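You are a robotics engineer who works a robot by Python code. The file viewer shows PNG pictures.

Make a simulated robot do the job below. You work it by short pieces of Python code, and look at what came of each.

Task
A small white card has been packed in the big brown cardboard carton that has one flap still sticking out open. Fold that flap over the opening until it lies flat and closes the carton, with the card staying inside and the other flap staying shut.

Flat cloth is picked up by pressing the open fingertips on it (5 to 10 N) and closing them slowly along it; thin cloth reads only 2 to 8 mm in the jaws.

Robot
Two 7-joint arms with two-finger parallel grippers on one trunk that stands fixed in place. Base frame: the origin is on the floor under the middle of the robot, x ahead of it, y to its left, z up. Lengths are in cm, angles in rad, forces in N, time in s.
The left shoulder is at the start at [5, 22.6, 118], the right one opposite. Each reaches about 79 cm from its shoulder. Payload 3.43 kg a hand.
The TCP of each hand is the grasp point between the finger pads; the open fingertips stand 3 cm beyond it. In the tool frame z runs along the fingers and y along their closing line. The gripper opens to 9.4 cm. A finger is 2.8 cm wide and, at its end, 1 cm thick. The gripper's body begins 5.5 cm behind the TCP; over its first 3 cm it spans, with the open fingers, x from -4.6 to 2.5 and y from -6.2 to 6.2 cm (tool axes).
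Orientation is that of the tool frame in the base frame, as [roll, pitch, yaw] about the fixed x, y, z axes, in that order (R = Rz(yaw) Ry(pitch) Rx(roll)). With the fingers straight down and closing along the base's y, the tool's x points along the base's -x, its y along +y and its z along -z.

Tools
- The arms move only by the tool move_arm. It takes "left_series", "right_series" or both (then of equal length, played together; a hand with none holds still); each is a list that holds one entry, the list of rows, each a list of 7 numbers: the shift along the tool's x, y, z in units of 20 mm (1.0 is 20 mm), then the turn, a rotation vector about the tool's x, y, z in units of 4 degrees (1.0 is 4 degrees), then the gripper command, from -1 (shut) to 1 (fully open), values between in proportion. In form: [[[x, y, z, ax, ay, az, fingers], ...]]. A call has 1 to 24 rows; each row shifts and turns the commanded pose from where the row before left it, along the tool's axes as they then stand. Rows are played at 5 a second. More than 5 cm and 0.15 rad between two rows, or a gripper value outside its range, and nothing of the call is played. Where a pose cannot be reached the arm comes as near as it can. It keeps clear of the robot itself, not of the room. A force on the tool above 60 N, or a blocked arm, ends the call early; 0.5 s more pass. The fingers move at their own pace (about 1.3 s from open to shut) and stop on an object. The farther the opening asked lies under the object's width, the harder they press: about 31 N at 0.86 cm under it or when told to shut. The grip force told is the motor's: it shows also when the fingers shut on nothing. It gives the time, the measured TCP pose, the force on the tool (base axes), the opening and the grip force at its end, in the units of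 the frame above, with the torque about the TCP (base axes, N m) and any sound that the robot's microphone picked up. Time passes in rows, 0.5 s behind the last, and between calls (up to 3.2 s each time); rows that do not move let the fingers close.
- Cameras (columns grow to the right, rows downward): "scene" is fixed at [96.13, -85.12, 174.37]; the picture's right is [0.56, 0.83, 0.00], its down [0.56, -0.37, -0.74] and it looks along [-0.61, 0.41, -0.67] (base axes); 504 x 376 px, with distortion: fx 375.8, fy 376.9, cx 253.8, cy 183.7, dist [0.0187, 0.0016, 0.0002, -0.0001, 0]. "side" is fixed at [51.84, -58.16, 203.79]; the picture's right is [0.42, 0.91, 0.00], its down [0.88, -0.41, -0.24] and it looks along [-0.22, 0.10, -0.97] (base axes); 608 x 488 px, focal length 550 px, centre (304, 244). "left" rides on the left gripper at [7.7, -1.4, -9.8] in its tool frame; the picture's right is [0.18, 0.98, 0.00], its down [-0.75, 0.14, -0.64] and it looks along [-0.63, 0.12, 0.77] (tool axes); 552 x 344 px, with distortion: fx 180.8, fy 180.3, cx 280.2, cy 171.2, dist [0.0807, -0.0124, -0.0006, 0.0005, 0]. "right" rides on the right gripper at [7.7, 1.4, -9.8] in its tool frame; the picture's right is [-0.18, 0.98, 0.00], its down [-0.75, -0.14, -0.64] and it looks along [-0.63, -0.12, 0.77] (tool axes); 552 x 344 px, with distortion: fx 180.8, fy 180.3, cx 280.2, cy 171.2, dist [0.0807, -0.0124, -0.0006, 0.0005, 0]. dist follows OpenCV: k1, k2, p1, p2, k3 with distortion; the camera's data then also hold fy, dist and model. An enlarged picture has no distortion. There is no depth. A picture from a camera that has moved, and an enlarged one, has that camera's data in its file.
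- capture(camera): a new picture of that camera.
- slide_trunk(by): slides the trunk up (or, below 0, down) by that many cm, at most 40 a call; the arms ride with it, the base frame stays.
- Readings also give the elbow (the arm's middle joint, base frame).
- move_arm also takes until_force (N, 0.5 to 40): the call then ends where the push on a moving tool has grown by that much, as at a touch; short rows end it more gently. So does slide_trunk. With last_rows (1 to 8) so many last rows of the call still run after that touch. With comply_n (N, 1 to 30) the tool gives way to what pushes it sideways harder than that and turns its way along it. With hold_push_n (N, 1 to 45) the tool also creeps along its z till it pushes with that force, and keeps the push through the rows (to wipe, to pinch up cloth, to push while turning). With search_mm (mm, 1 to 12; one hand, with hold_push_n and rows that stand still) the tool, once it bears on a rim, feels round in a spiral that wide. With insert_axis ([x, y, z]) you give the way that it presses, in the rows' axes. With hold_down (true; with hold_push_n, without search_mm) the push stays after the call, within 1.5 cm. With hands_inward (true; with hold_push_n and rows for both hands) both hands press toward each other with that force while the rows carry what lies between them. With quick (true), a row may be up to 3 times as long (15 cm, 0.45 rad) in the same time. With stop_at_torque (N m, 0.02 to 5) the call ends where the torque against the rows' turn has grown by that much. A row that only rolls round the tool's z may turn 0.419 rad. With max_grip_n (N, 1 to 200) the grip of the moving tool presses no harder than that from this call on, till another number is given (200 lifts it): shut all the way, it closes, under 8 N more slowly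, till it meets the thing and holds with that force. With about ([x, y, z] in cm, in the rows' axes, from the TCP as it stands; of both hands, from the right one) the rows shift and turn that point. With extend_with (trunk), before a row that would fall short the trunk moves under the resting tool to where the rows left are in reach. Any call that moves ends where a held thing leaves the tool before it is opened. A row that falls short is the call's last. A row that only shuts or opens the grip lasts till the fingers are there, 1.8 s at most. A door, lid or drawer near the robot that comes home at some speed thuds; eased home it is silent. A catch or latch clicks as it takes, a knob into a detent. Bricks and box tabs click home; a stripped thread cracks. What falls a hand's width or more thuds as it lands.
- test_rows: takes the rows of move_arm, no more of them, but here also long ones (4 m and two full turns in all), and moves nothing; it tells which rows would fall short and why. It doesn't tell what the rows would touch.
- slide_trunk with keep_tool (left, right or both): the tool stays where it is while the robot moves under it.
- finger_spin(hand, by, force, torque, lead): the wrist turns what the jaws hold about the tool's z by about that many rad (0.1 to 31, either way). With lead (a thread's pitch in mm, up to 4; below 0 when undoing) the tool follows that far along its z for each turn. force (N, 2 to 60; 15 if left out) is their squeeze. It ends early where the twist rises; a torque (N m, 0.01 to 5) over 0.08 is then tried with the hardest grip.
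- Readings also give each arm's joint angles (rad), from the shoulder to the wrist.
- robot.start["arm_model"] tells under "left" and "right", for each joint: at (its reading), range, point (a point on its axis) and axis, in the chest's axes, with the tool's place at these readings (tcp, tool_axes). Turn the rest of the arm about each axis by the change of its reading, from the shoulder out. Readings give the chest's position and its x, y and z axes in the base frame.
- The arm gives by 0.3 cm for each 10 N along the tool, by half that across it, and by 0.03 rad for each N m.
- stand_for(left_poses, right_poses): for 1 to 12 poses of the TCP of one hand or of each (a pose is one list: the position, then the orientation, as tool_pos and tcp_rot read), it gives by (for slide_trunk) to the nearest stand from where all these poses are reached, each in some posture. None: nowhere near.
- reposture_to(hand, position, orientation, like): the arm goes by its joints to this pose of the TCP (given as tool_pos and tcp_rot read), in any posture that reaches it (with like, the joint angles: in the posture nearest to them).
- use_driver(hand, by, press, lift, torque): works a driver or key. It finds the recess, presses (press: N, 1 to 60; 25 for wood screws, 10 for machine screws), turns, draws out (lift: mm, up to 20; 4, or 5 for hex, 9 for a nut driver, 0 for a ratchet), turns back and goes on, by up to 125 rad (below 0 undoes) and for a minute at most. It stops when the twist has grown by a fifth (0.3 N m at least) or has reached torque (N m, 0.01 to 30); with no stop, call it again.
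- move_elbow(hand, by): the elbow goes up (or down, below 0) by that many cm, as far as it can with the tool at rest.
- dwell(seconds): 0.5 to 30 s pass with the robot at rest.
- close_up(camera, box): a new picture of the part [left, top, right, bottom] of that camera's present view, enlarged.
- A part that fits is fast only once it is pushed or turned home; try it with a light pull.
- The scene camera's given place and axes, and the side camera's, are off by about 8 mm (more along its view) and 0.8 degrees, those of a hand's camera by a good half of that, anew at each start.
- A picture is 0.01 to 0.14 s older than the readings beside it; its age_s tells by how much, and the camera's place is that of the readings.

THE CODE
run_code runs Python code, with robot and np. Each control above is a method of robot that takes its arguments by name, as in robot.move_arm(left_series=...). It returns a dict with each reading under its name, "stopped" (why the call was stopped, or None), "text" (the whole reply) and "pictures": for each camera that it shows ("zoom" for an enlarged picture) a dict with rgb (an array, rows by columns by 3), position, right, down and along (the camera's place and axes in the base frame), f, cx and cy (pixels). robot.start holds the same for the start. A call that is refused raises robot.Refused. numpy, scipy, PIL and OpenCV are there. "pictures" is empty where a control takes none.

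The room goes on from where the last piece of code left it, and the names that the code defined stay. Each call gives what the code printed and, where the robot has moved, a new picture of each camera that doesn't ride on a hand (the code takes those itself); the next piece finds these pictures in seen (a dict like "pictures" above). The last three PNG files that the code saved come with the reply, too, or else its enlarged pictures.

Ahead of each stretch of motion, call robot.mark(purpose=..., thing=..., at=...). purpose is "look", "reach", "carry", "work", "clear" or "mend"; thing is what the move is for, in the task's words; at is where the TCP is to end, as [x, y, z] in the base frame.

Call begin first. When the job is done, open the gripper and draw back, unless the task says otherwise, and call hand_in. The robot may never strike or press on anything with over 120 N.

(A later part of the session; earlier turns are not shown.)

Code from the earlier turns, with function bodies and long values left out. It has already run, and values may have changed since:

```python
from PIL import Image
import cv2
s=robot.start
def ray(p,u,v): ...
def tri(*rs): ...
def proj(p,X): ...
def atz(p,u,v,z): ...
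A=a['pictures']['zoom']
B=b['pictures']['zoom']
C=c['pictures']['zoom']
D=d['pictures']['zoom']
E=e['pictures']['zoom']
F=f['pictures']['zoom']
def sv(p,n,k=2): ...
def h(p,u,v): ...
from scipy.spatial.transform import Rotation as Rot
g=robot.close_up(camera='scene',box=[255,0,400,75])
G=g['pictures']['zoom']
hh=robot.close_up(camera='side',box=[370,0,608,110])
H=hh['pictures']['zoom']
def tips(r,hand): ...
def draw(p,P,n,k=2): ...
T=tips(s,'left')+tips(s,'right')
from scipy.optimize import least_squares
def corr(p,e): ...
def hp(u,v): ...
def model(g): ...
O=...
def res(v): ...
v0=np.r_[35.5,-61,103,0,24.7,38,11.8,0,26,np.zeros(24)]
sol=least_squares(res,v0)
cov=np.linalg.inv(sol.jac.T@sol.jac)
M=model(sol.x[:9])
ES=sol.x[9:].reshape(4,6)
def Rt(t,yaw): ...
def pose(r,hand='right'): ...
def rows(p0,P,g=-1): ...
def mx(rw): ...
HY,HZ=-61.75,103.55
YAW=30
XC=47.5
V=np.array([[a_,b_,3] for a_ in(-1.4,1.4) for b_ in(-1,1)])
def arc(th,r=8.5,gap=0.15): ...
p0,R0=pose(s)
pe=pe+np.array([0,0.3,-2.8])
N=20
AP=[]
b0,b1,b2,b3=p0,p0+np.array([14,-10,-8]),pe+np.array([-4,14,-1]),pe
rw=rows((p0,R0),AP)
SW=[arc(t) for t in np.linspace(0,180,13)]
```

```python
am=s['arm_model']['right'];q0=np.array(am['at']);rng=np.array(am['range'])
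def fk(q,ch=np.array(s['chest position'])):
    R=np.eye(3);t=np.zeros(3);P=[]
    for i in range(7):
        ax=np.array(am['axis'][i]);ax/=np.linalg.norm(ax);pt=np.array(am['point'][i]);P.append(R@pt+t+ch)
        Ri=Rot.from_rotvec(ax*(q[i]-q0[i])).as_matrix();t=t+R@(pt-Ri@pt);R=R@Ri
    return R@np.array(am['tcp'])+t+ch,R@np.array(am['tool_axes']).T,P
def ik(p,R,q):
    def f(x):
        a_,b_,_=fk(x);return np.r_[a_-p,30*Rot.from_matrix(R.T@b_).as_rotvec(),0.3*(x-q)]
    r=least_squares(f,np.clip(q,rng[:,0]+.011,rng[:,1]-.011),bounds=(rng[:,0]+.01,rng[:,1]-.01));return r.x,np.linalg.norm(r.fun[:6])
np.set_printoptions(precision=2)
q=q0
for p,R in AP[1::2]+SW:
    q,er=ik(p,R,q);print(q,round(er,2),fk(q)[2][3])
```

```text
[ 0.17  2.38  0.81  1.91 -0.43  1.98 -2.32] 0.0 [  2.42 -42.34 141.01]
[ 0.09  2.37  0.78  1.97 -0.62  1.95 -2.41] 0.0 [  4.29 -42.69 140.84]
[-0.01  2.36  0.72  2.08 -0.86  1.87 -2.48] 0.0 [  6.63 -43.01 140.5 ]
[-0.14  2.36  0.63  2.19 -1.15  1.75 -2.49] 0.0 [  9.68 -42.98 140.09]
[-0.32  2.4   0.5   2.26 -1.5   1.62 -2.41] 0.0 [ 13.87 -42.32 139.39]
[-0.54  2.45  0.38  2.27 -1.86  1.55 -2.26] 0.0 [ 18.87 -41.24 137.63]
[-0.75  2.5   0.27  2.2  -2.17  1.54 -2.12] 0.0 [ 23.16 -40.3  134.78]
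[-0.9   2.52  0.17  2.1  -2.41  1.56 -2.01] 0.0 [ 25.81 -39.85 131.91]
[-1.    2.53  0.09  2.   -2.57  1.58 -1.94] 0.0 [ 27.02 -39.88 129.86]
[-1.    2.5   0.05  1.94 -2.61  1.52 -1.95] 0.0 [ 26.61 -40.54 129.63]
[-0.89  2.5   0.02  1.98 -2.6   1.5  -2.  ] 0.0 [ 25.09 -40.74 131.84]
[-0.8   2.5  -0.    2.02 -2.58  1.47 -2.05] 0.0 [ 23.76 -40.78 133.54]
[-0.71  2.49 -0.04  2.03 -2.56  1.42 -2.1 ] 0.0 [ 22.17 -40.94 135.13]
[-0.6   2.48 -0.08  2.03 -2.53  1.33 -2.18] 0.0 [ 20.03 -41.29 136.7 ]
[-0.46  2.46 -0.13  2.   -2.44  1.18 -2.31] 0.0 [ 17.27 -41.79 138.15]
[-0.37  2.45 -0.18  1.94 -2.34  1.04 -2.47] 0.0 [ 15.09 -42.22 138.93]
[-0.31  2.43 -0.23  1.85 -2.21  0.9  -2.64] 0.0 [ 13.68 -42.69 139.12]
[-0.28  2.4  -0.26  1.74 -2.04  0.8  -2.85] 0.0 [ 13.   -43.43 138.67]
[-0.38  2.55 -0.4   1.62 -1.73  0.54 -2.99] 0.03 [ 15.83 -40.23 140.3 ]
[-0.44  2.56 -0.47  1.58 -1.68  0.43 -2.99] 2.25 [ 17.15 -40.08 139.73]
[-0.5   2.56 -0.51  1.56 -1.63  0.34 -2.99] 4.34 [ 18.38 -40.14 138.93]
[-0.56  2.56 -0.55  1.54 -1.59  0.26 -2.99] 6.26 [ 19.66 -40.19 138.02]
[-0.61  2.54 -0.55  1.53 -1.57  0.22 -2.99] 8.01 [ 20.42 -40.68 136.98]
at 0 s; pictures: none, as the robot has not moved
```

```python
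from scipy.spatial.transform import Slerp
def Rr(t):return Rt(t,YAW)@Rot.from_euler('z',ROLL,degrees=True).as_matrix()
def arc(th,r=8.7,gap=0.15):
    t=np.interp(th,[0,40,180],[8,10,TE]);R=Rr(t);a_=np.radians(th)
    u=np.array([0,np.cos(a_),np.sin(a_)]);n=np.array([0,-np.sin(a_),np.cos(a_)])
    tipc=R@np.array([0,0,3]);lead=((V@R.T-tipc)@n).max()
    return np.array([XC,HY,HZ])+r*u-(lead+gap)*n-tipc,R
def approach(N=20):
    pe,Re=arc(0);pe=pe+np.array([0,0.2,-2.6]);AP=[]
    b0,b1,b2,b3=p0,p0+np.array([16,-9,-8]),pe+np.array([-3,15,-1]),pe
    sl=Slerp([0,1],Rot.from_matrix([R0,Re]))
    for i in range(1,N+1):
        u=i/N;u=0.6*(3*u*u-2*u**3)+0.4*u
        AP.append(((1-u)**3*b0+3*u*(1-u)**2*b1+3*u*u*(1-u)*b2+u**3*b3,sl(min(1,u/0.95)).as_matrix()))
    return AP
XC=47.5;TE=52
for YAW,ROLL in((15,90),(25,90)):
    AP=approach();SW=[arc(t) for t in np.linspace(0,180,13)]
    q=q0;print(YAW,ROLL)
    for p,R in AP[1::2]+SW:
        q,er=ik(p,R,q);print(q,round(er,2),'elb',fk(q)[2][3],'tip',p+3*R[:,2],'cam',p+R@[7.7,1.4,-9.8],'wr',p-19*R[:,2])
    print(robot.test_rows(right_series=[rows((p0,R0),AP[1::2]+SW+[(SW[-1][0]+[-5,12,14],SW[-1][1])])])['text'])
```

```text
15 90
[ 0.21  2.37  0.79  1.93 -0.45  1.92 -2.24] 0.0 elb [  1.48 -42.59 140.67] tip [ 20.81 -23.6  130.76] cam [ 12.32 -21.   142.85] wr [ 19.22 -22.34 152.67]
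[ 0.2   2.35  0.72  2.02 -0.65  1.82 -2.19] 0.0 elb [  2.08 -43.19 140.21] tip [ 24.89 -25.98 127.86] cam [ 15.49 -21.57 138.68] wr [ 21.17 -22.66 149.29]
[ 0.16  2.33  0.62  2.16 -0.91  1.66 -2.06] 0.0 elb [  3.16 -43.65 139.89] tip [ 29.56 -28.83 123.5 ] cam [ 19.48 -22.2  132.41] wr [ 23.56 -22.74 143.76]
[ 0.05  2.36  0.5   2.3  -1.24  1.48 -1.8 ] 0.0 elb [  5.69 -43.34 140.25] tip [ 34.24 -32.   117.99] cam [ 24.03 -23.07 124.41] wr [ 26.3  -22.66 136.26]
[-0.19  2.42  0.39  2.37 -1.65  1.39 -1.4 ] 0.0 elb [ 11.27 -42.06 140.52] tip [ 38.45 -35.44 112.08] cam [ 28.87 -24.45 115.61] wr [ 29.34 -22.73 127.56]
[-0.51  2.5   0.32  2.32 -2.    1.44 -0.99] 0.0 elb [ 18.72 -40.3  138.58] tip [ 41.88 -39.15 106.69] cam [ 33.68 -26.6  107.27] wr [ 32.58 -23.35 118.85]
[-0.79  2.56  0.28  2.16 -2.18  1.54 -0.7 ] 0.0 elb [ 24.55 -38.86 134.68] tip [ 44.39 -43.04 102.62] cam [ 38.09 -29.58 100.53] wr [ 35.81 -24.78 111.38]
[-0.99  2.56  0.28  1.98 -2.27  1.64 -0.56] 0.0 elb [ 27.49 -38.86 130.42] tip [ 46.03 -46.92 100.28] cam [ 41.8  -33.16  96.05] wr [ 38.77 -26.94 105.95]
[-1.11  2.56  0.27  1.82 -2.3   1.69 -0.47] 0.0 elb [ 28.76 -38.87 127.73] tip [ 46.94 -50.39  99.49] cam [ 44.58 -36.73  93.76] wr [ 41.17 -29.41 102.74]
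[-1.11  2.53  0.24  1.76 -2.33  1.64 -0.49] 0.0 elb [ 28.33 -39.64 127.44] tip [ 47.5  -52.85  99.41] cam [ 45.29 -39.21  93.57] wr [ 41.86 -31.81 102.48]
[-1.02  2.51  0.22  1.8  -2.33  1.64 -0.54] 0.0 elb [ 27.17 -40.04 129.31] tip [ 47.5  -53.05 102.01] cam [ 45.29 -39.41  96.17] wr [ 41.86 -32.01 105.08]
[-0.94  2.5   0.22  1.84 -2.31  1.63 -0.59] 0.0 elb [ 26.01 -40.34 130.95] tip [ 47.5  -52.93 104.25] cam [ 45.27 -39.22  98.59] wr [ 41.87 -31.93 107.6 ]
[-0.86  2.48  0.2   1.86 -2.3   1.61 -0.65] 0.0 elb [ 24.56 -40.83 132.46] tip [ 47.5  -53.42 106.53] cam [ 45.26 -39.64 101.04] wr [ 41.88 -32.46 110.16]
[-0.76  2.45  0.17  1.86 -2.29  1.56 -0.73] 0.0 elb [ 22.61 -41.68 133.81] tip [ 47.5  -54.54 108.65] cam [ 45.21 -40.58 103.65] wr [ 41.92 -33.72 113.03]
[-0.65  2.39  0.15  1.84 -2.25  1.48 -0.86] 0.0 elb [ 20.1  -42.97 134.78] tip [ 47.5  -56.21 110.4 ] cam [ 45.12 -41.92 106.53] wr [ 42.03 -35.79 116.46]
[-0.56  2.34  0.13  1.79 -2.21  1.4  -0.99] 0.0 elb [ 17.91 -44.21 135.04] tip [ 47.5  -58.34 111.64] cam [ 45.05 -43.79 108.91] wr [ 42.17 -38.44 119.35]
[-0.5   2.28  0.11  1.72 -2.15  1.32 -1.12] 0.0 elb [ 16.26 -45.36 134.71] tip [ 47.5  -60.77 112.25] cam [ 45.01 -46.06 110.68] wr [ 42.34 -41.51 121.55]
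[-0.47  2.23  0.1   1.63 -2.09  1.25 -1.26] 0.0 elb [ 15.24 -46.36 133.95] tip [ 47.5  -63.3  112.14] cam [ 44.99 -48.51 111.74] wr [ 42.54 -44.8  122.98]
[-0.47  2.19  0.11  1.53 -2.03  1.18 -1.39] 0.0 elb [ 14.83 -47.2  132.89] tip [ 47.5  -65.71 111.31] cam [ 44.99 -50.94 112.08] wr [ 42.78 -48.09 123.61]
[-0.51  2.15  0.13  1.43 -1.94  1.13 -1.5 ] 0.0 elb [ 14.87 -47.8  131.82] tip [ 47.5  -67.54 110.06] cam [ 45.02 -52.87 112.01] wr [ 43.04 -50.91 123.76]
[-0.56  2.12  0.17  1.33 -1.85  1.1  -1.62] 0.0 elb [ 15.24 -48.22 130.74] tip [ 47.5  -68.93 108.51] cam [ 45.07 -54.45 111.61] wr [ 43.34 -53.39 123.51]
[-0.63  2.1   0.22  1.23 -1.76  1.07 -1.72] 0.0 elb [ 15.86 -48.48 129.63] tip [ 47.5  -69.93 106.64] cam [ 45.14 -55.73 110.88] wr [ 43.65 -55.57 122.86]
[-0.72  2.09  0.27  1.14 -1.65  1.05 -1.82] 0.0 elb [ 16.64 -48.62 128.51] tip [ 47.5  -70.45 104.56] cam [ 45.24 -56.61 109.91] wr [ 43.99 -57.37 121.9 ]
every row is in reach
25 90
[ 0.22  2.37  0.79  1.93 -0.45  1.92 -2.24] 0.0 elb [  1.49 -42.73 140.55] tip [ 20.82 -23.58 130.76] cam [ 12.26 -21.14 142.84] wr [ 19.15 -22.49 152.67]
[ 0.2   2.33  0.73  2.02 -0.65  1.81 -2.2 ] 0.0 elb [  2.06 -43.59 139.83] tip [ 24.9  -25.93 127.86] cam [ 15.31 -21.91 138.67] wr [ 20.93 -23.03 149.3 ]
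[ 0.17  2.3   0.63  2.17 -0.92  1.65 -2.09] 0.0 elb [  3.02 -44.49 139.03] tip [ 29.56 -28.76 123.49] cam [ 19.08 -22.78 132.41] wr [ 23.03 -23.4  143.81]
[ 0.08  2.28  0.5   2.33 -1.27  1.48 -1.85] 0.0 elb [  5.11 -44.92 138.66] tip [ 34.21 -31.91 117.98] cam [ 23.32 -23.86 124.44] wr [ 25.36 -23.64 136.34]
[-0.14  2.3   0.38  2.42 -1.72  1.39 -1.47] 0.0 elb [  9.78 -44.65 138.4 ] tip [ 38.4  -35.35 112.06] cam [ 27.78 -25.39 115.69] wr [ 27.87 -23.99 127.68]
[-0.47  2.34  0.31  2.39 -2.14  1.45 -1.08] 0.0 elb [ 16.41 -43.82 136.54] tip [ 41.82 -39.06 106.66] cam [ 32.18 -27.58 107.37] wr [ 30.5  -24.79 119.  ]
[-0.76  2.39  0.28  2.26 -2.4   1.55 -0.79] 0.0 elb [ 21.93 -42.76 133.2 ] tip [ 44.34 -42.98 102.6 ] cam [ 36.23 -30.51 100.63] wr [ 33.14 -26.27 111.51]
[-0.96  2.42  0.27  2.09 -2.51  1.64 -0.61] 0.0 elb [ 25.05 -42.12 129.86] tip [ 46.   -46.88 100.27] cam [ 39.66 -33.93  96.11] wr [ 35.6  -28.37 106.03]
[-1.07  2.43  0.26  1.95 -2.56  1.68 -0.5 ] 0.0 elb [ 26.37 -41.99 127.53] tip [ 46.94 -50.38  99.49] cam [ 42.26 -37.33  93.77] wr [ 37.63 -30.72 102.75]
[-1.06  2.4   0.22  1.89 -2.59  1.63 -0.51] 0.0 elb [ 25.77 -42.71 127.35] tip [ 47.5  -52.85  99.41] cam [ 42.96 -39.8   93.57] wr [ 38.29 -33.11 102.48]
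[-0.96  2.38  0.2   1.93 -2.58  1.62 -0.57] 0.0 elb [ 24.44 -43.13 129.14] tip [ 47.5  -53.05 102.01] cam [ 42.96 -40.    96.17] wr [ 38.29 -33.31 105.08]
[-0.87  2.37  0.18  1.96 -2.56  1.6  -0.62] 0.0 elb [ 23.16 -43.42 130.67] tip [ 47.5  -52.92 104.21] cam [ 42.93 -39.8   98.55] wr [ 38.31 -33.21 107.56]
[-0.78  2.35  0.16  1.98 -2.54  1.57 -0.69] 0.0 elb [ 21.55 -43.85 132.08] tip [ 47.5  -53.38 106.46] cam [ 42.9  -40.2  100.98] wr [ 38.33 -33.72 110.09]
[-0.66  2.32  0.12  1.99 -2.51  1.51 -0.77] 0.0 elb [ 19.4  -44.55 133.32] tip [ 47.5  -54.47 108.57] cam [ 42.82 -41.12 103.58] wr [ 38.39 -34.93 112.96]
[-0.53  2.28  0.08  1.96 -2.45  1.41 -0.91] 0.0 elb [ 16.7  -45.51 134.19] tip [ 47.5  -56.11 110.34] cam [ 42.67 -42.44 106.46] wr [ 38.56 -36.94 116.4 ]
[-0.42  2.24  0.04  1.91 -2.38  1.3  -1.05] 0.0 elb [ 14.45 -46.36 134.44] tip [ 47.5  -58.22 111.61] cam [ 42.56 -44.31 108.88] wr [ 38.79 -39.54 119.31]
[-0.34  2.2   0.01  1.83 -2.29  1.21 -1.2 ] 0.0 elb [ 12.84 -47.11 134.18] tip [ 47.5  -60.64 112.25] cam [ 42.49 -46.59 110.68] wr [ 39.07 -42.57 121.55]
[-0.31  2.16 -0.01  1.73 -2.2   1.13 -1.34] 0.0 elb [ 11.96 -47.79 133.53] tip [ 47.5  -63.18 112.17] cam [ 42.46 -49.06 111.77] wr [ 39.41 -45.83 123.01]
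[-0.31  2.12 -0.01  1.62 -2.1   1.06 -1.49] 0.0 elb [ 11.72 -48.4  132.59] tip [ 47.5  -65.62 111.36] cam [ 42.46 -51.51 112.13] wr [ 39.79 -49.09 123.66]
[-0.34  2.09  0.01  1.51 -1.99  1.01 -1.62] 0.0 elb [ 11.96 -48.85 131.65] tip [ 47.5  -67.43 110.17] cam [ 42.51 -53.42 112.11] wr [ 40.22 -51.83 123.87]
[-0.4   2.07  0.06  1.41 -1.88  0.98 -1.75] 0.0 elb [ 12.55 -49.18 130.65] tip [ 47.5  -68.88 108.61] cam [ 42.59 -55.04 111.7 ] wr [ 40.7  -54.29 123.61]
[-0.49  2.05  0.11  1.31 -1.77  0.96 -1.87] 0.0 elb [ 13.41 -49.38 129.63] tip [ 47.5  -69.91 106.7 ] cam [ 42.71 -56.34 110.94] wr [ 41.22 -56.44 122.92]
[-0.59  2.04  0.17  1.21 -1.65  0.95 -1.97] 0.0 elb [ 14.44 -49.46 128.62] tip [ 47.5  -70.45 104.56] cam [ 42.87 -57.22 109.91] wr [ 41.78 -58.17 121.9 ]
every row is in reach
at 0 s; pictures: scene, side
```

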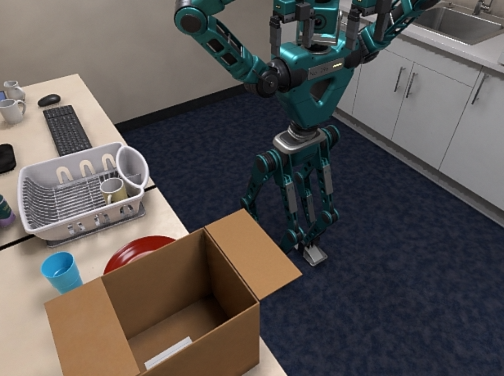

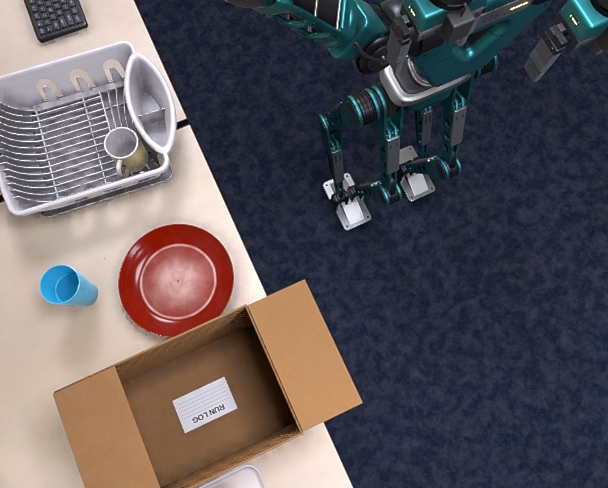

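```python
YAW,ROLL=25,90
AP=approach(20);rw=rows((p0,R0),AP);print(mx(rw))
robot.mark(purpose='reach',thing='open flap of the carton',at=[float(v) for v in AP[-1][0]])
r=robot.move_arm(right_series=[rw]);print(r['text']);print(AP[-1][0])
cr=robot.capture(camera='right')['pictures']['right']
K4=[M[k] for k in('hingeN','hingeF','tipN','tipF')]
draw(cr,K4,'a.png')
```

```text
(np.float64(4.027964410569683), np.float64(0.12019761680981843))
clock: 4.4
left_tool_pos: [27.97, -5.01, 136.42]
left_tcp_rot: [-3.141, -0.002, -3.14]
left_ft_force: [-0.5, -0.3, 0.2]
left_ft_torque: [0.01, 0.02, 0.02]
left_width: 9.4
left_grip_force: 0.1
left_joint angles: [2.436, 0.005, -1.335, 1.192, -0.766, 2.009, -1.655]
left_elbow: [24.2, 20.47, 141.33]
right_tool_pos: [46.04, -50.36, 99.81]
right_tcp_rot: [-3.113, 1.435, 2.03]
right_ft_force: [0.2, 0.3, -0.4]
right_ft_torque: [-0.01, -0.04, 0.01]
right_width: 0.02
right_grip_force: 23.6
right_joint angles: [-1.072, 2.393, 0.23, 1.89, -2.599, 1.637, -0.518]
right_elbow: [25.7, -42.97, 126.98]
right joints allow a turn about the tool's z of: [3.665, -2.618]
trunk travel left (down, up): [-20.8, 5.9]
chest position: [-0.03, 0.03, 118.07]
chest axes: [[1.0, 0.0, 0.0], [0.0, 1.0, 0.0001], [0.0, -0.0001, 1.0]]
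[ 46.24 -50.16  99.83]
at 4 s; pictures: scene, side, a.png
```

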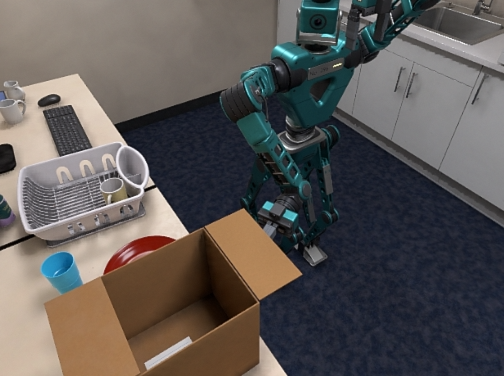

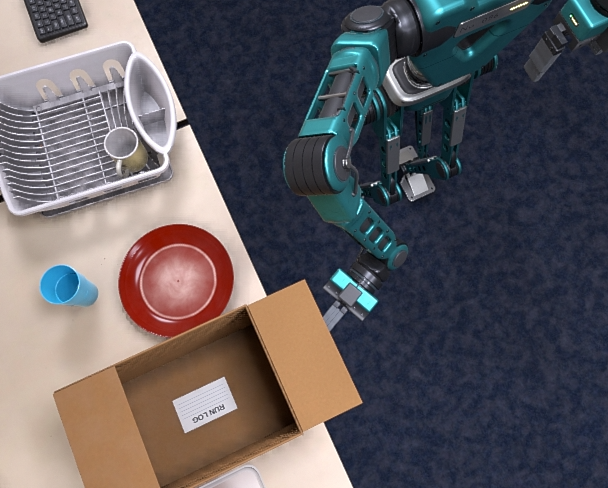

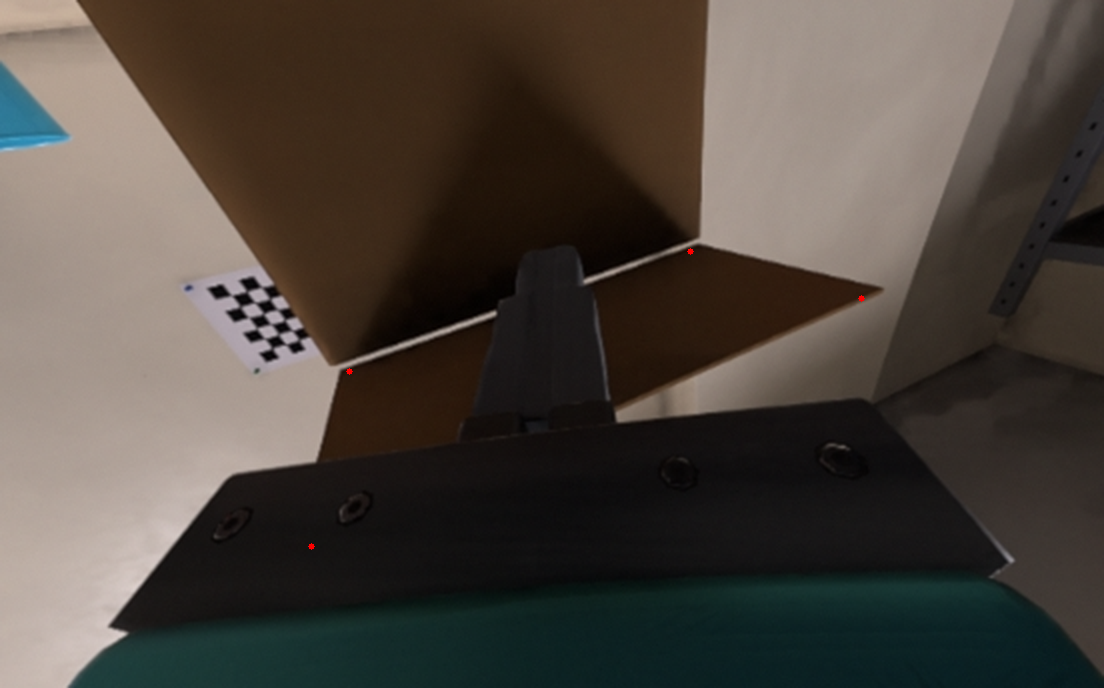

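```python
def corr(p,e):
    Cm=np.c_[p['right'],p['down'],p['along']]
    R=Rot.from_rotvec(Cm@e[3:]).as_matrix();q=dict(p)
    q['position']=p['position']+Cm@e[:3]
    for k in('right','down','along'):q[k]=R@p[k]
    return q
O+= [('hingeN',3,cr,hp(341,372)),('hingeF',3,cr,hp(699,245)),('tipF',3,cr,hp(883,290))]
sol=least_squares(res,v0);cov=np.linalg.inv(sol.jac.T@sol.jac)
np.set_printoptions(precision=3)
print(sol.x[:9],np.sqrt(np.diag(cov))[:9]);print(sol.x[9:].reshape(4,6));print(np.round(sol.fun,1))
M=model(sol.x[:9]);ES=sol.x[9:].reshape(4,6)
for k in M:print(k,M[k])
p,R=pose(r)
draw(corr(cr,ES[3]),[M[k] for k in('hingeN','hingeF','tipN','tipF')]+[p+R@v for v in V],'a.png')
```

```text
[ 36.822 -61.623 103.384   0.004  24.324  37.338  11.642  -0.018  30.04 ] [0.142 0.176 0.202 0.003 0.116 0.169 0.084 0.009 0.186]
[[-0.418 -0.035  0.175  0.001 -0.008 -0.001]
 [ 0.41   0.382 -0.66  -0.009  0.005 -0.004]
 [ 0.047  0.315  0.067 -0.003  0.01  -0.01 ]
 [ 0.105 -0.15   0.724  0.006 -0.001  0.008]]
[ 0.2  0.5 -0.1 -0.  -0.8 -0.6  0.3  0.3 -0.  -0.2  0.1 -0.1  0.5 -0.9
 -0.3  0.6 -0.3  0.1  0.1  0.2 -0.2  0.6 -0.3  0.   0.8  0.9  0.2 -0.4
 -0.3  0.8 -0.3 -0.3  0.1 -0.9  0.8 -0.3 -0.4 -0.5  0.3  0.   0.1  0.7
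  1.8  0.2 -0.1 -0.8  0.1  0.1 -0.8  0.4 -0.5 -0.2 -0.5  0.1  0.6 -0.2
 -0.2 -0.4  0.5  0.5 -0.  -0.9  0.4 -0.1 -1.   0.4 -0.1  0.3 -0.7 -0.1
  0.3  0.1 -0.8 -0.1  0.7  0.6 -1.1 -0.9  0.5 -0.4  0.1  0.9  0.2 -0.4
  1.7 -1.7  0.3 -0.4  2.   1.  -0.1  1.4]
hingeN [ 36.822 -61.623 103.384]
hingeF [ 61.145 -61.537 103.384]
tipN [ 36.781 -49.983 103.174]
tipF [ 61.104 -49.898 103.174]
shutHN [ 36.953 -98.961 103.384]
shutTN [ 36.912 -87.319 103.384]
botN [ 36.622 -61.624  73.344]
botF [ 61.345 -61.537  73.344]
botNB [ 36.753 -98.961  73.344]
shutHF [ 61.277 -98.875 103.384]
t0 [ 27.972 -10.212 133.423]
t1 [ 27.956   0.188 133.417]
t2 [ 17.939 -27.138 132.297]
t3 [ 17.933 -16.738 132.303]
at 4 s; pictures: a.png
```

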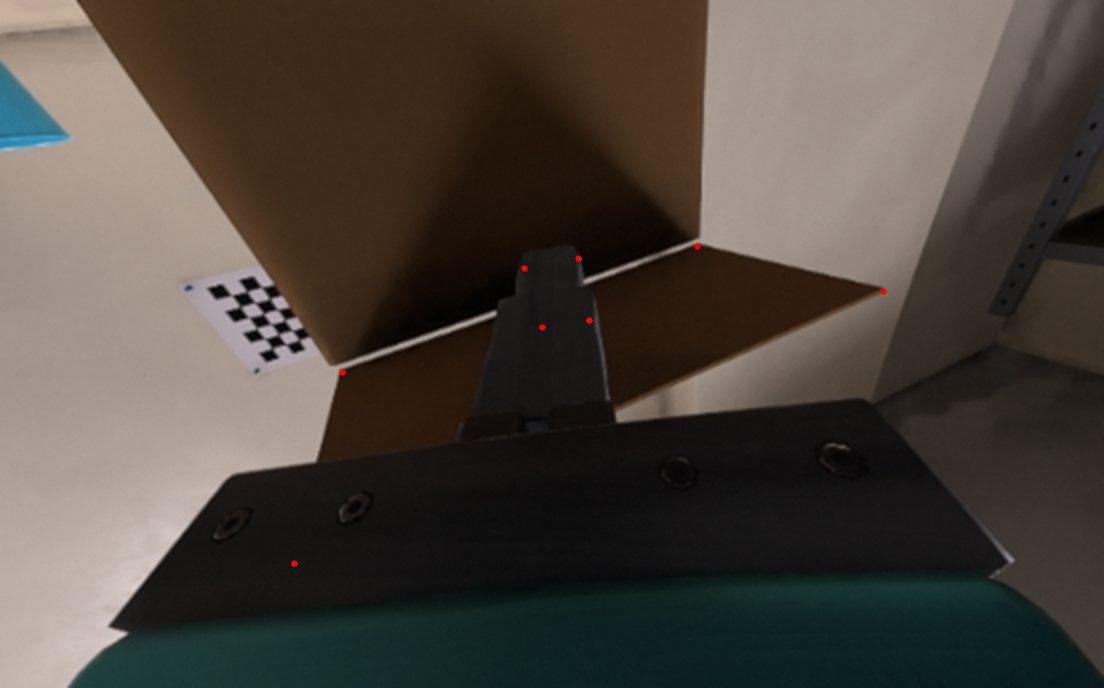

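```python
HY,HZ=-61.65,103.45
pc=pose(r)
a0=arc(0)
P=[(pc[0]+(a0[0]-pc[0])*k,a0[1]) for k in(0.4,)]+[arc(t) for t in np.linspace(0,80,11)]
rw=rows(pc,P);print(mx(rw))
robot.mark(purpose='work',thing='open flap of the carton',at=[float(v) for v in arc(180)[0]])
r=robot.move_arm(right_series=[rw])
def rep(r):print(r['stopped'],{k:v for k,v in r.items() if k.startswith('right') or k in('clock','sound')})
rep(r);print(P[-1][0])
cr=robot.capture(camera='right')['pictures']['right']
draw(corr(cr,ES[3]),[M[k] for k in('hingeN','hingeF')],'a.png')
```

```text
(np.float64(1.5188984804016699), np.float64(0.04188790204786397))
None {'clock': 7.2, 'right_tool_pos': [46.38, -56.31, 112.86], 'right_tcp_rot': [3.125, 1.184, 1.999], 'right_ft_force': [0.0, 1.2, 0.0], 'right_ft_torque': [-0.01, -0.04, 0.01], 'right_width': 0.02, 'right_grip_force': 24.8, 'right_joint angles': [-0.394, 2.204, 0.044, 1.885, -2.361, 1.279, -1.103], 'right_elbow': [13.74, -47.09, 133.91], "right joints allow a turn about the tool's z of": [4.538, -2.094]}
[ 46.324 -56.378 112.923]
at 7 s; pictures: scene, side, a.png
```

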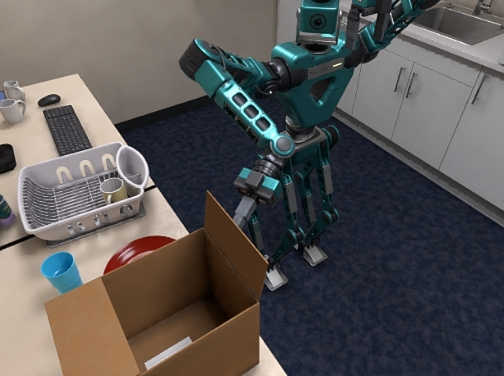

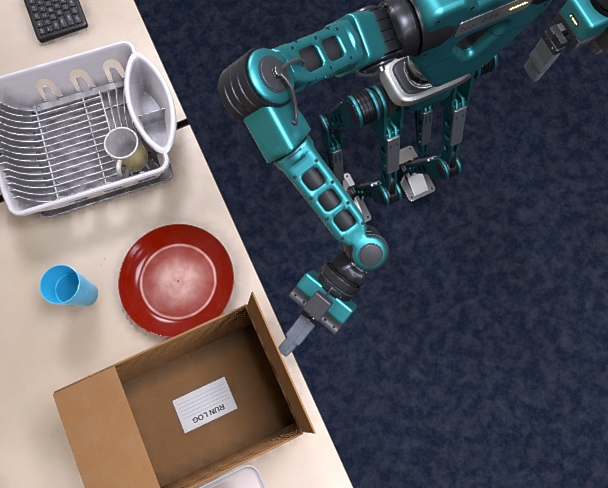

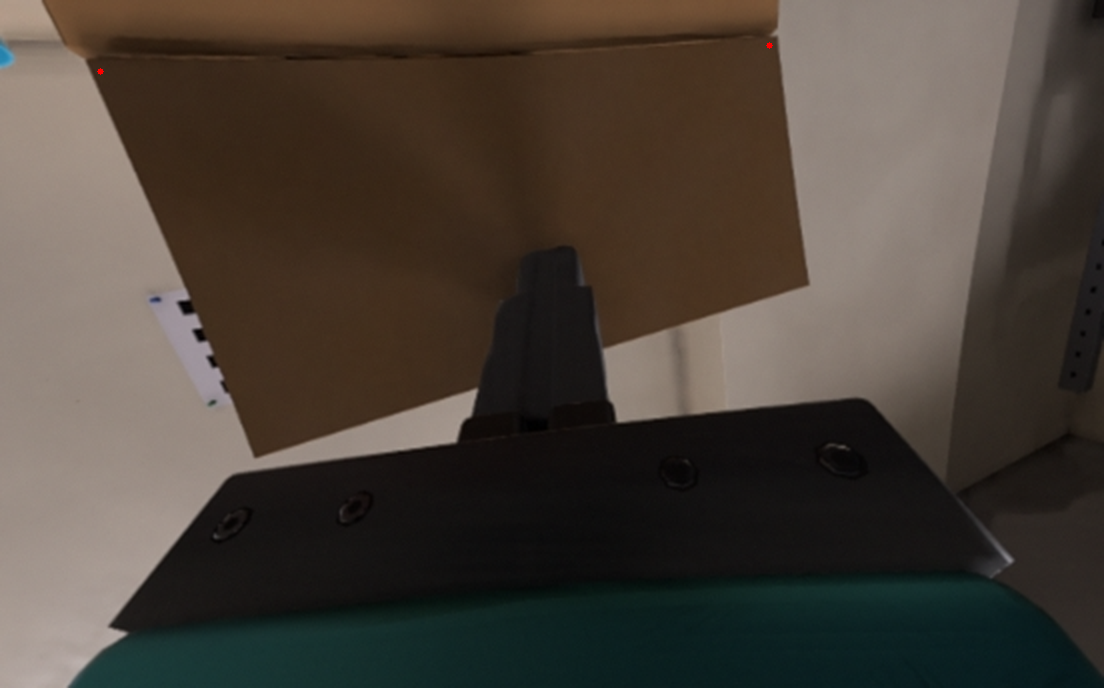

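```python
P=[arc(t) for t in list(np.linspace(88,168,11))+[173,175]]
rw=rows(pose(r),P);print(mx(rw))
r=robot.move_arm(right_series=[rw]);rep(r);print(P[-1][0])
def look():
    global cr,C2,D2
    cr=robot.capture(camera='right')['pictures']['right']
    C2=robot.close_up(camera='scene',box=[140,205,290,345])['pictures']['zoom']
    D2=robot.close_up(camera='side',box=[160,285,360,470])['pictures']['zoom']
    sv(cr,'a.png');sv(C2,'b.png');sv(D2,'c.png')
look()
```

```text
(np.float64(1.5009615161794452), np.float64(0.04188790204786409))
None {'clock': 10.1, 'right_tool_pos': [46.68, -68.34, 107.46], 'right_tcp_rot': [-3.141, 0.687, 2.007], 'right_ft_force': [0.5, -0.1, -0.3], 'right_ft_torque': [-0.01, 0.0, 0.01], 'right_width': 0.02, 'right_grip_force': 23.5, 'right_joint angles': [-0.548, 2.051, 0.133, 1.257, -1.689, 0.941, -1.927], 'right_elbow': [14.3, -49.2, 129.1], "right joints allow a turn about the tool's z of": [4.887, -1.047]}
[ 46.694 -68.501 107.508]
at 10 s; pictures: scene, side, a.png, b.png, c.png
```

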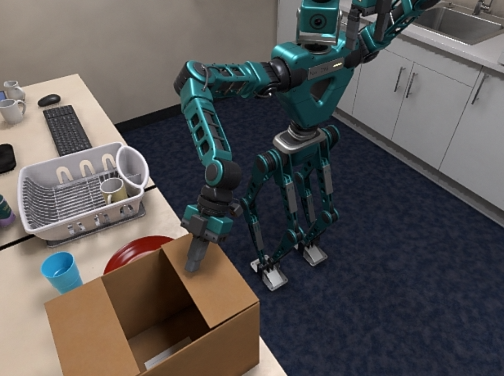

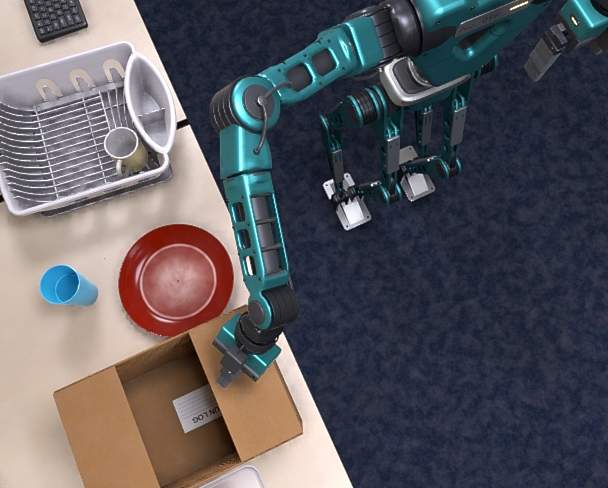

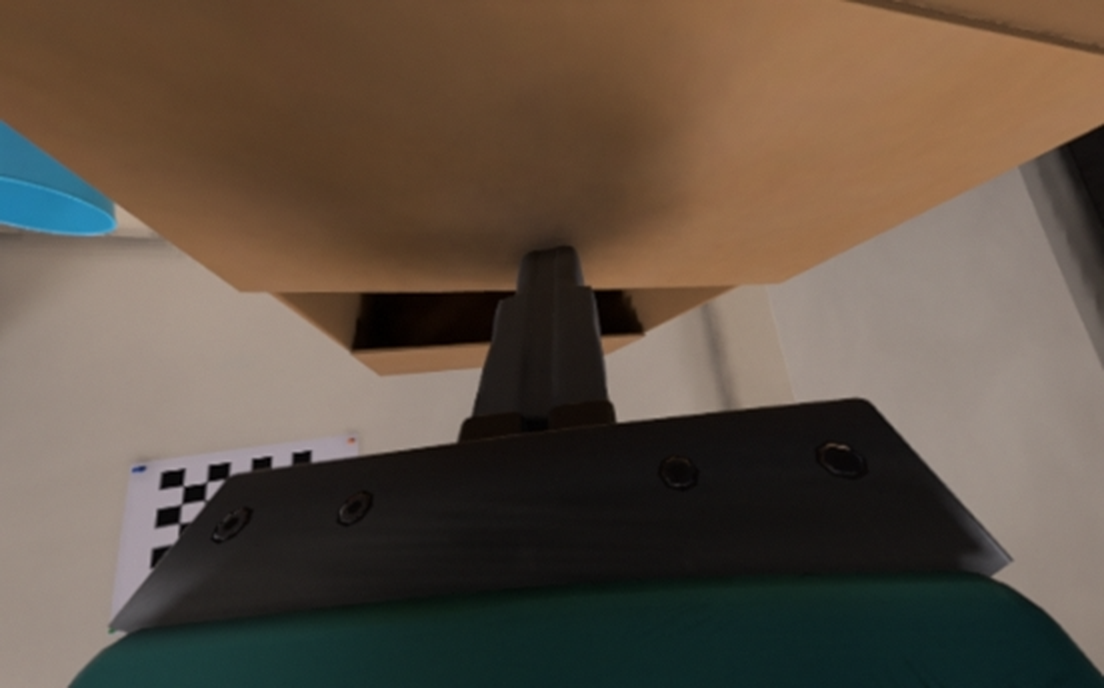

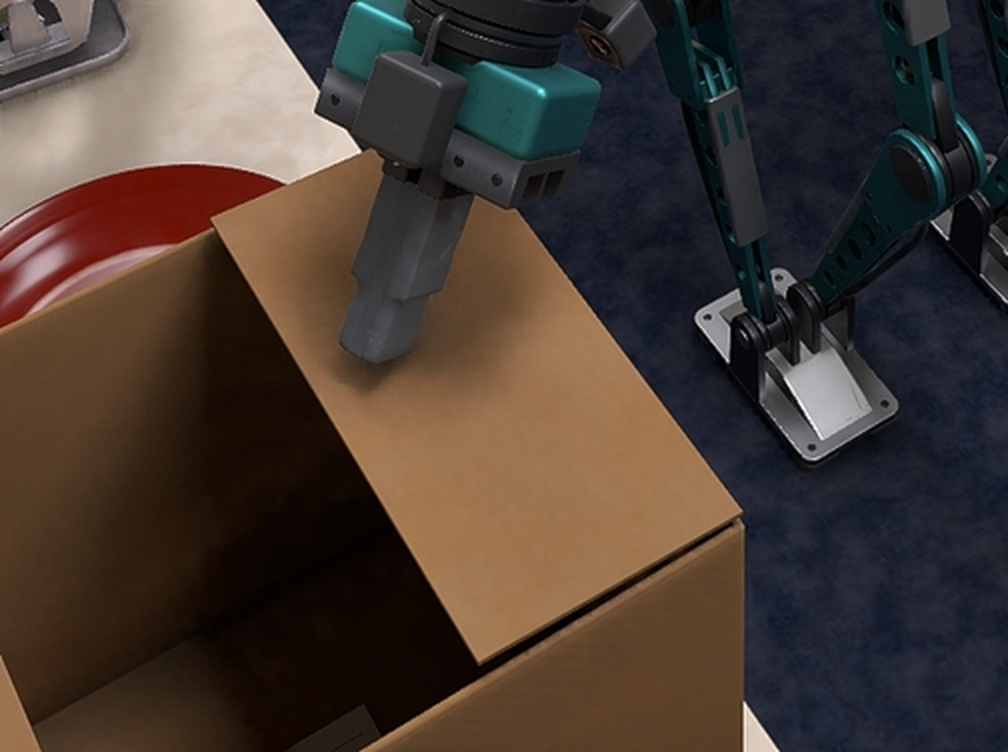

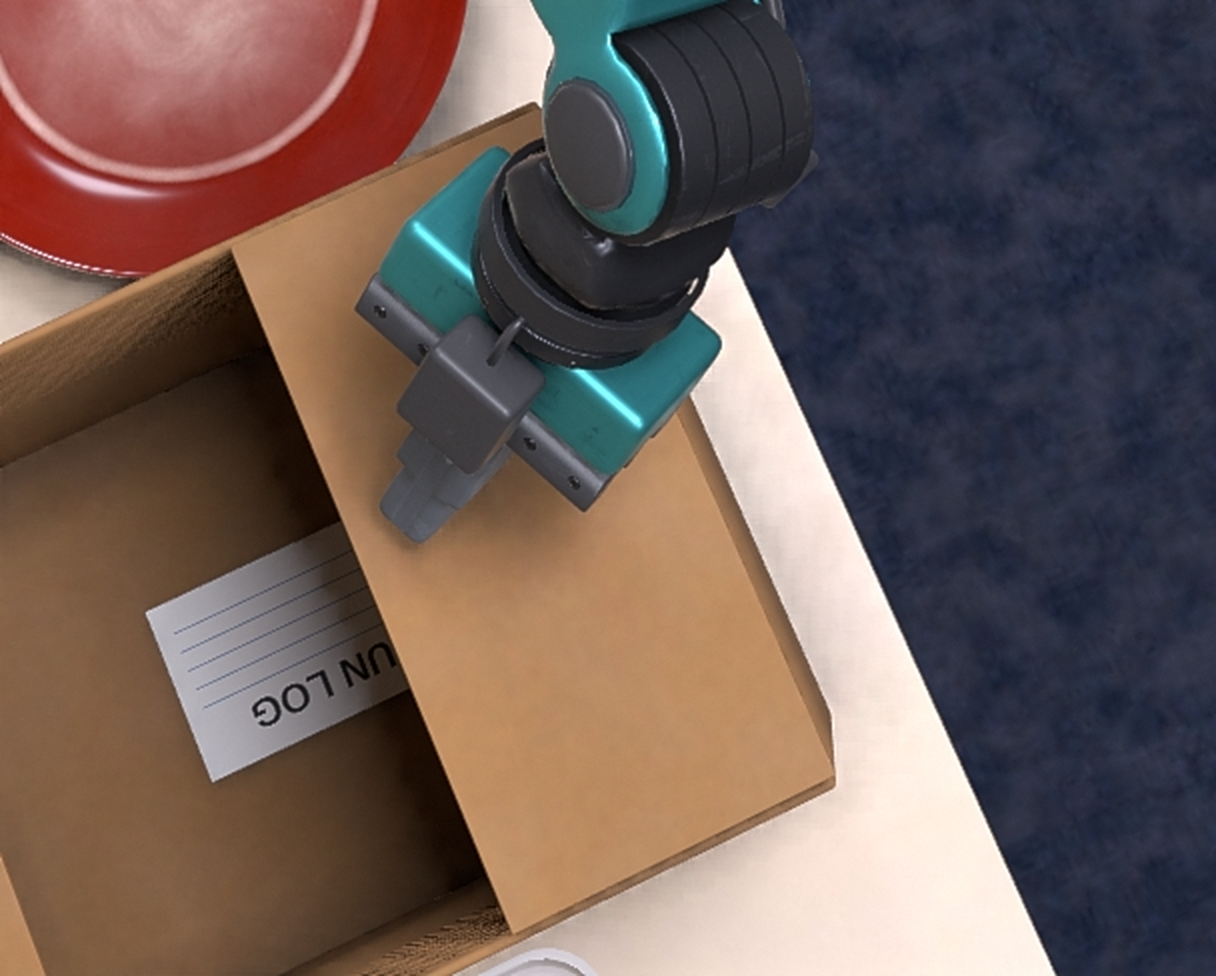

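```python
def atx(p,uv,x):
    o,d=ray(p,*uv);return o+d*(x-o[0])/d[0]
Z=robot.close_up(camera='scene',box=[190,285,274,348])['pictures']['zoom'];sv(Z,'a.png')
Cc=corr(C2,ES[0])
a1,a2=atx(Cc,hp(741,513),61.15),atx(Cc,hp(478,663),61.19);print(a1,a2,np.degrees(np.arctan2(a2[2]-a1[2],a1[1]-a2[1])))
a1,a2=atx(Cc,hp(735,520),61.1),atx(Cc,hp(363,750),61.15);print(a1,a2,np.degrees(np.arctan2(a2[2]-a1[2],a1[1]-a2[1])))
p,R=pose(r);print([p+R@v for v in V])
Z2=robot.close_up(camera='scene',box=[35,260,175,376])['pictures']['zoom'];sv(Z2,'b.png')
```

```text
[ 61.15  -61.616 103.433] [ 61.19  -73.124 104.08 ] 3.216875032270492
[ 61.1   -61.861 103.084] [ 61.15  -77.875 102.796] -1.0279761447724147
[array([ 47.033, -71.468, 106.029]), array([ 48.846, -70.624, 106.028]), array([ 46.118, -69.506, 104.253]), array([ 47.931, -68.662, 104.252])]
at 10 s; pictures: a.png, b.png
```

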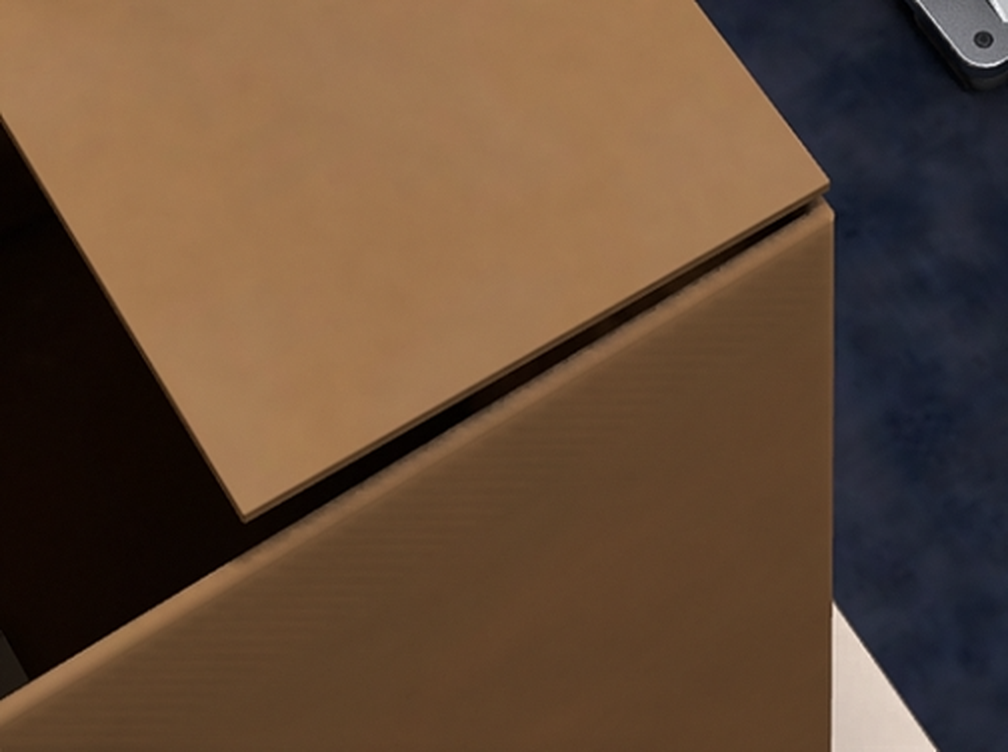

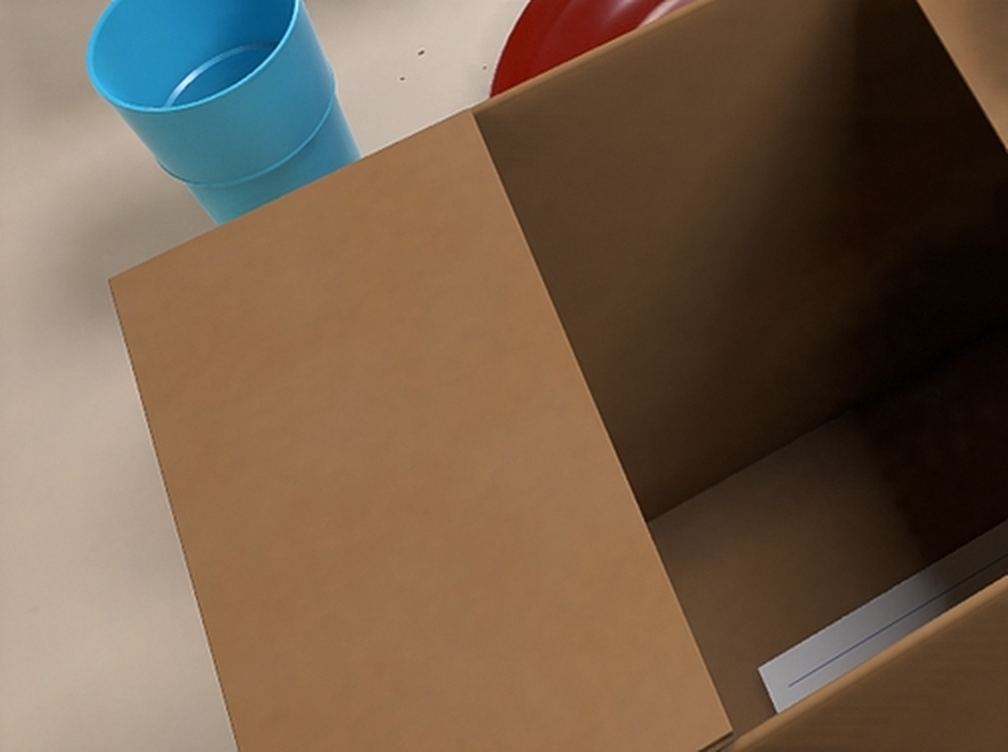

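```python
p,R=pose(r)
P=[(p+np.array([0,0,-0.14*i]),R) for i in range(1,6)]
robot.mark(purpose='work',thing='open flap of the carton',at=[float(v) for v in P[-1][0]])
r=robot.move_arm(right_series=[rows((p,R),P)],until_force=3);rep(r)
Z=robot.close_up(camera='scene',box=[190,285,274,348])['pictures']['zoom'];sv(Z,'a.png')
cr=robot.capture(camera='right')['pictures']['right'];sv(cr,'b.png')
```

```text
stopped in row 5 (right hand): the force on the tool changed by as much as was asked; the commanded pose now lies on the row's line, as far along as the tool got {'clock': 11.7, 'right_tool_pos': [46.62, -68.47, 107.17], 'right_tcp_rot': [3.14, 0.687, 2.005], 'right_ft_force': [0.1, 0.3, -0.4], 'right_ft_torque': [0.0, -0.01, 0.0], 'right_width': 0.02, 'right_grip_force': 24.1, 'right_joint angles': [-0.557, 2.049, 0.131, 1.258, -1.693, 0.934, -1.918], 'right_elbow': [14.5, -49.4, 129.19], "right joints allow a turn about the tool's z of": [4.887, -1.047]}
at 12 s; pictures: scene, side, a.png, b.png
```

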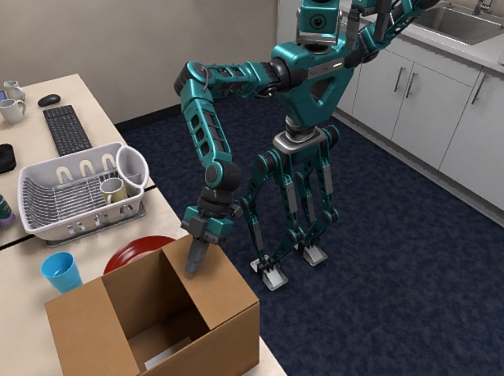

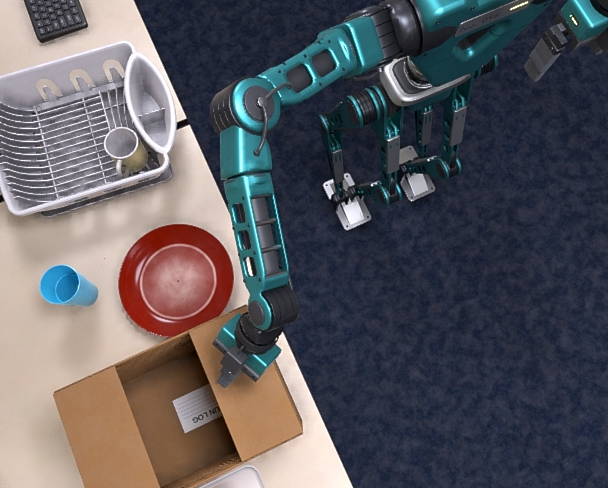

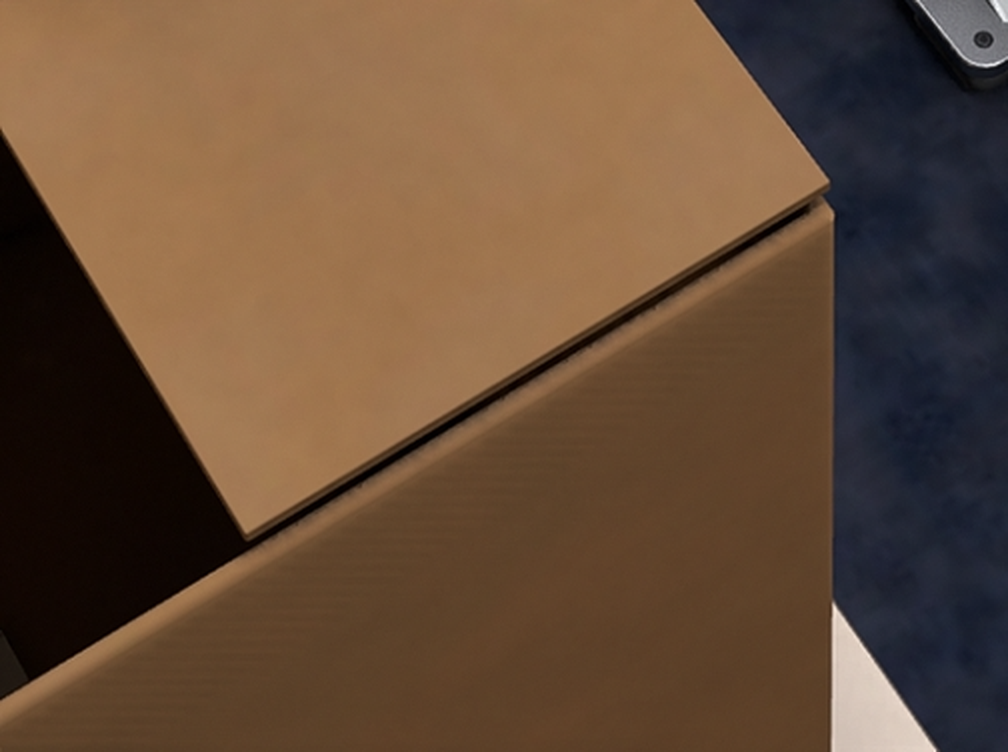

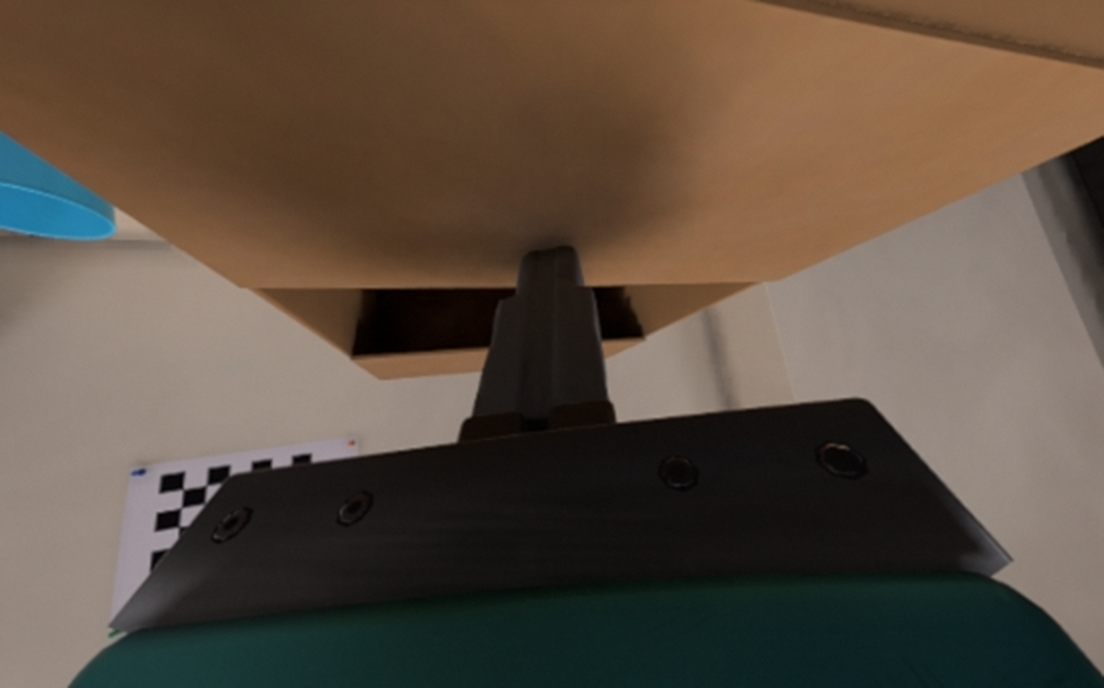

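```python
p,R=pose(r);dv=np.array([-7,17,15.])
P=[];n=9
for i in range(1,n+1):
    u=i/n;u=3*u*u-2*u**3
    P.append((p+2*u*(1-u)*np.array([-1,3,10])+u*u*dv,R))
rw=rows((p,R),P,g=[-1,-1,0]+[1]*6);print(mx(rw))
t=robot.test_rows(right_series=[rw])['text'];print(t)
if 'every row' in t:
    robot.mark(purpose='clear',thing='folded flap of the carton',at=[float(v) for v in P[-1][0]])
    r=robot.move_arm(right_series=[rw]);rep(r)
    Z=robot.close_up(camera='scene',box=[190,285,274,348])['pictures']['zoom'];sv(Z,'a.png')
    Z2=robot.close_up(camera='scene',box=[30,170,330,376])['pictures']['zoom'];sv(Z2,'b.png')
```

```text
(np.float64(4.101806419930762), np.float64(0.0))
every row is in reach
None {'clock': 13.9, 'right_tool_pos': [39.91, -51.48, 122.29], 'right_tcp_rot': [-3.131, 0.69, 2.013], 'right_ft_force': [0.0, -0.2, 0.5], 'right_ft_torque': [0.0, 0.01, 0.01], 'right_width': 9.37, 'right_grip_force': 0.1, 'right_joint angles': [0.049, 2.241, 0.08, 1.833, -1.576, 1.421, -1.682], 'right_elbow': [5.99, -45.98, 136.96], "right joints allow a turn about the tool's z of": [4.712, -1.222]}
at 14 s; pictures: scene, side, a.png, b.png
```

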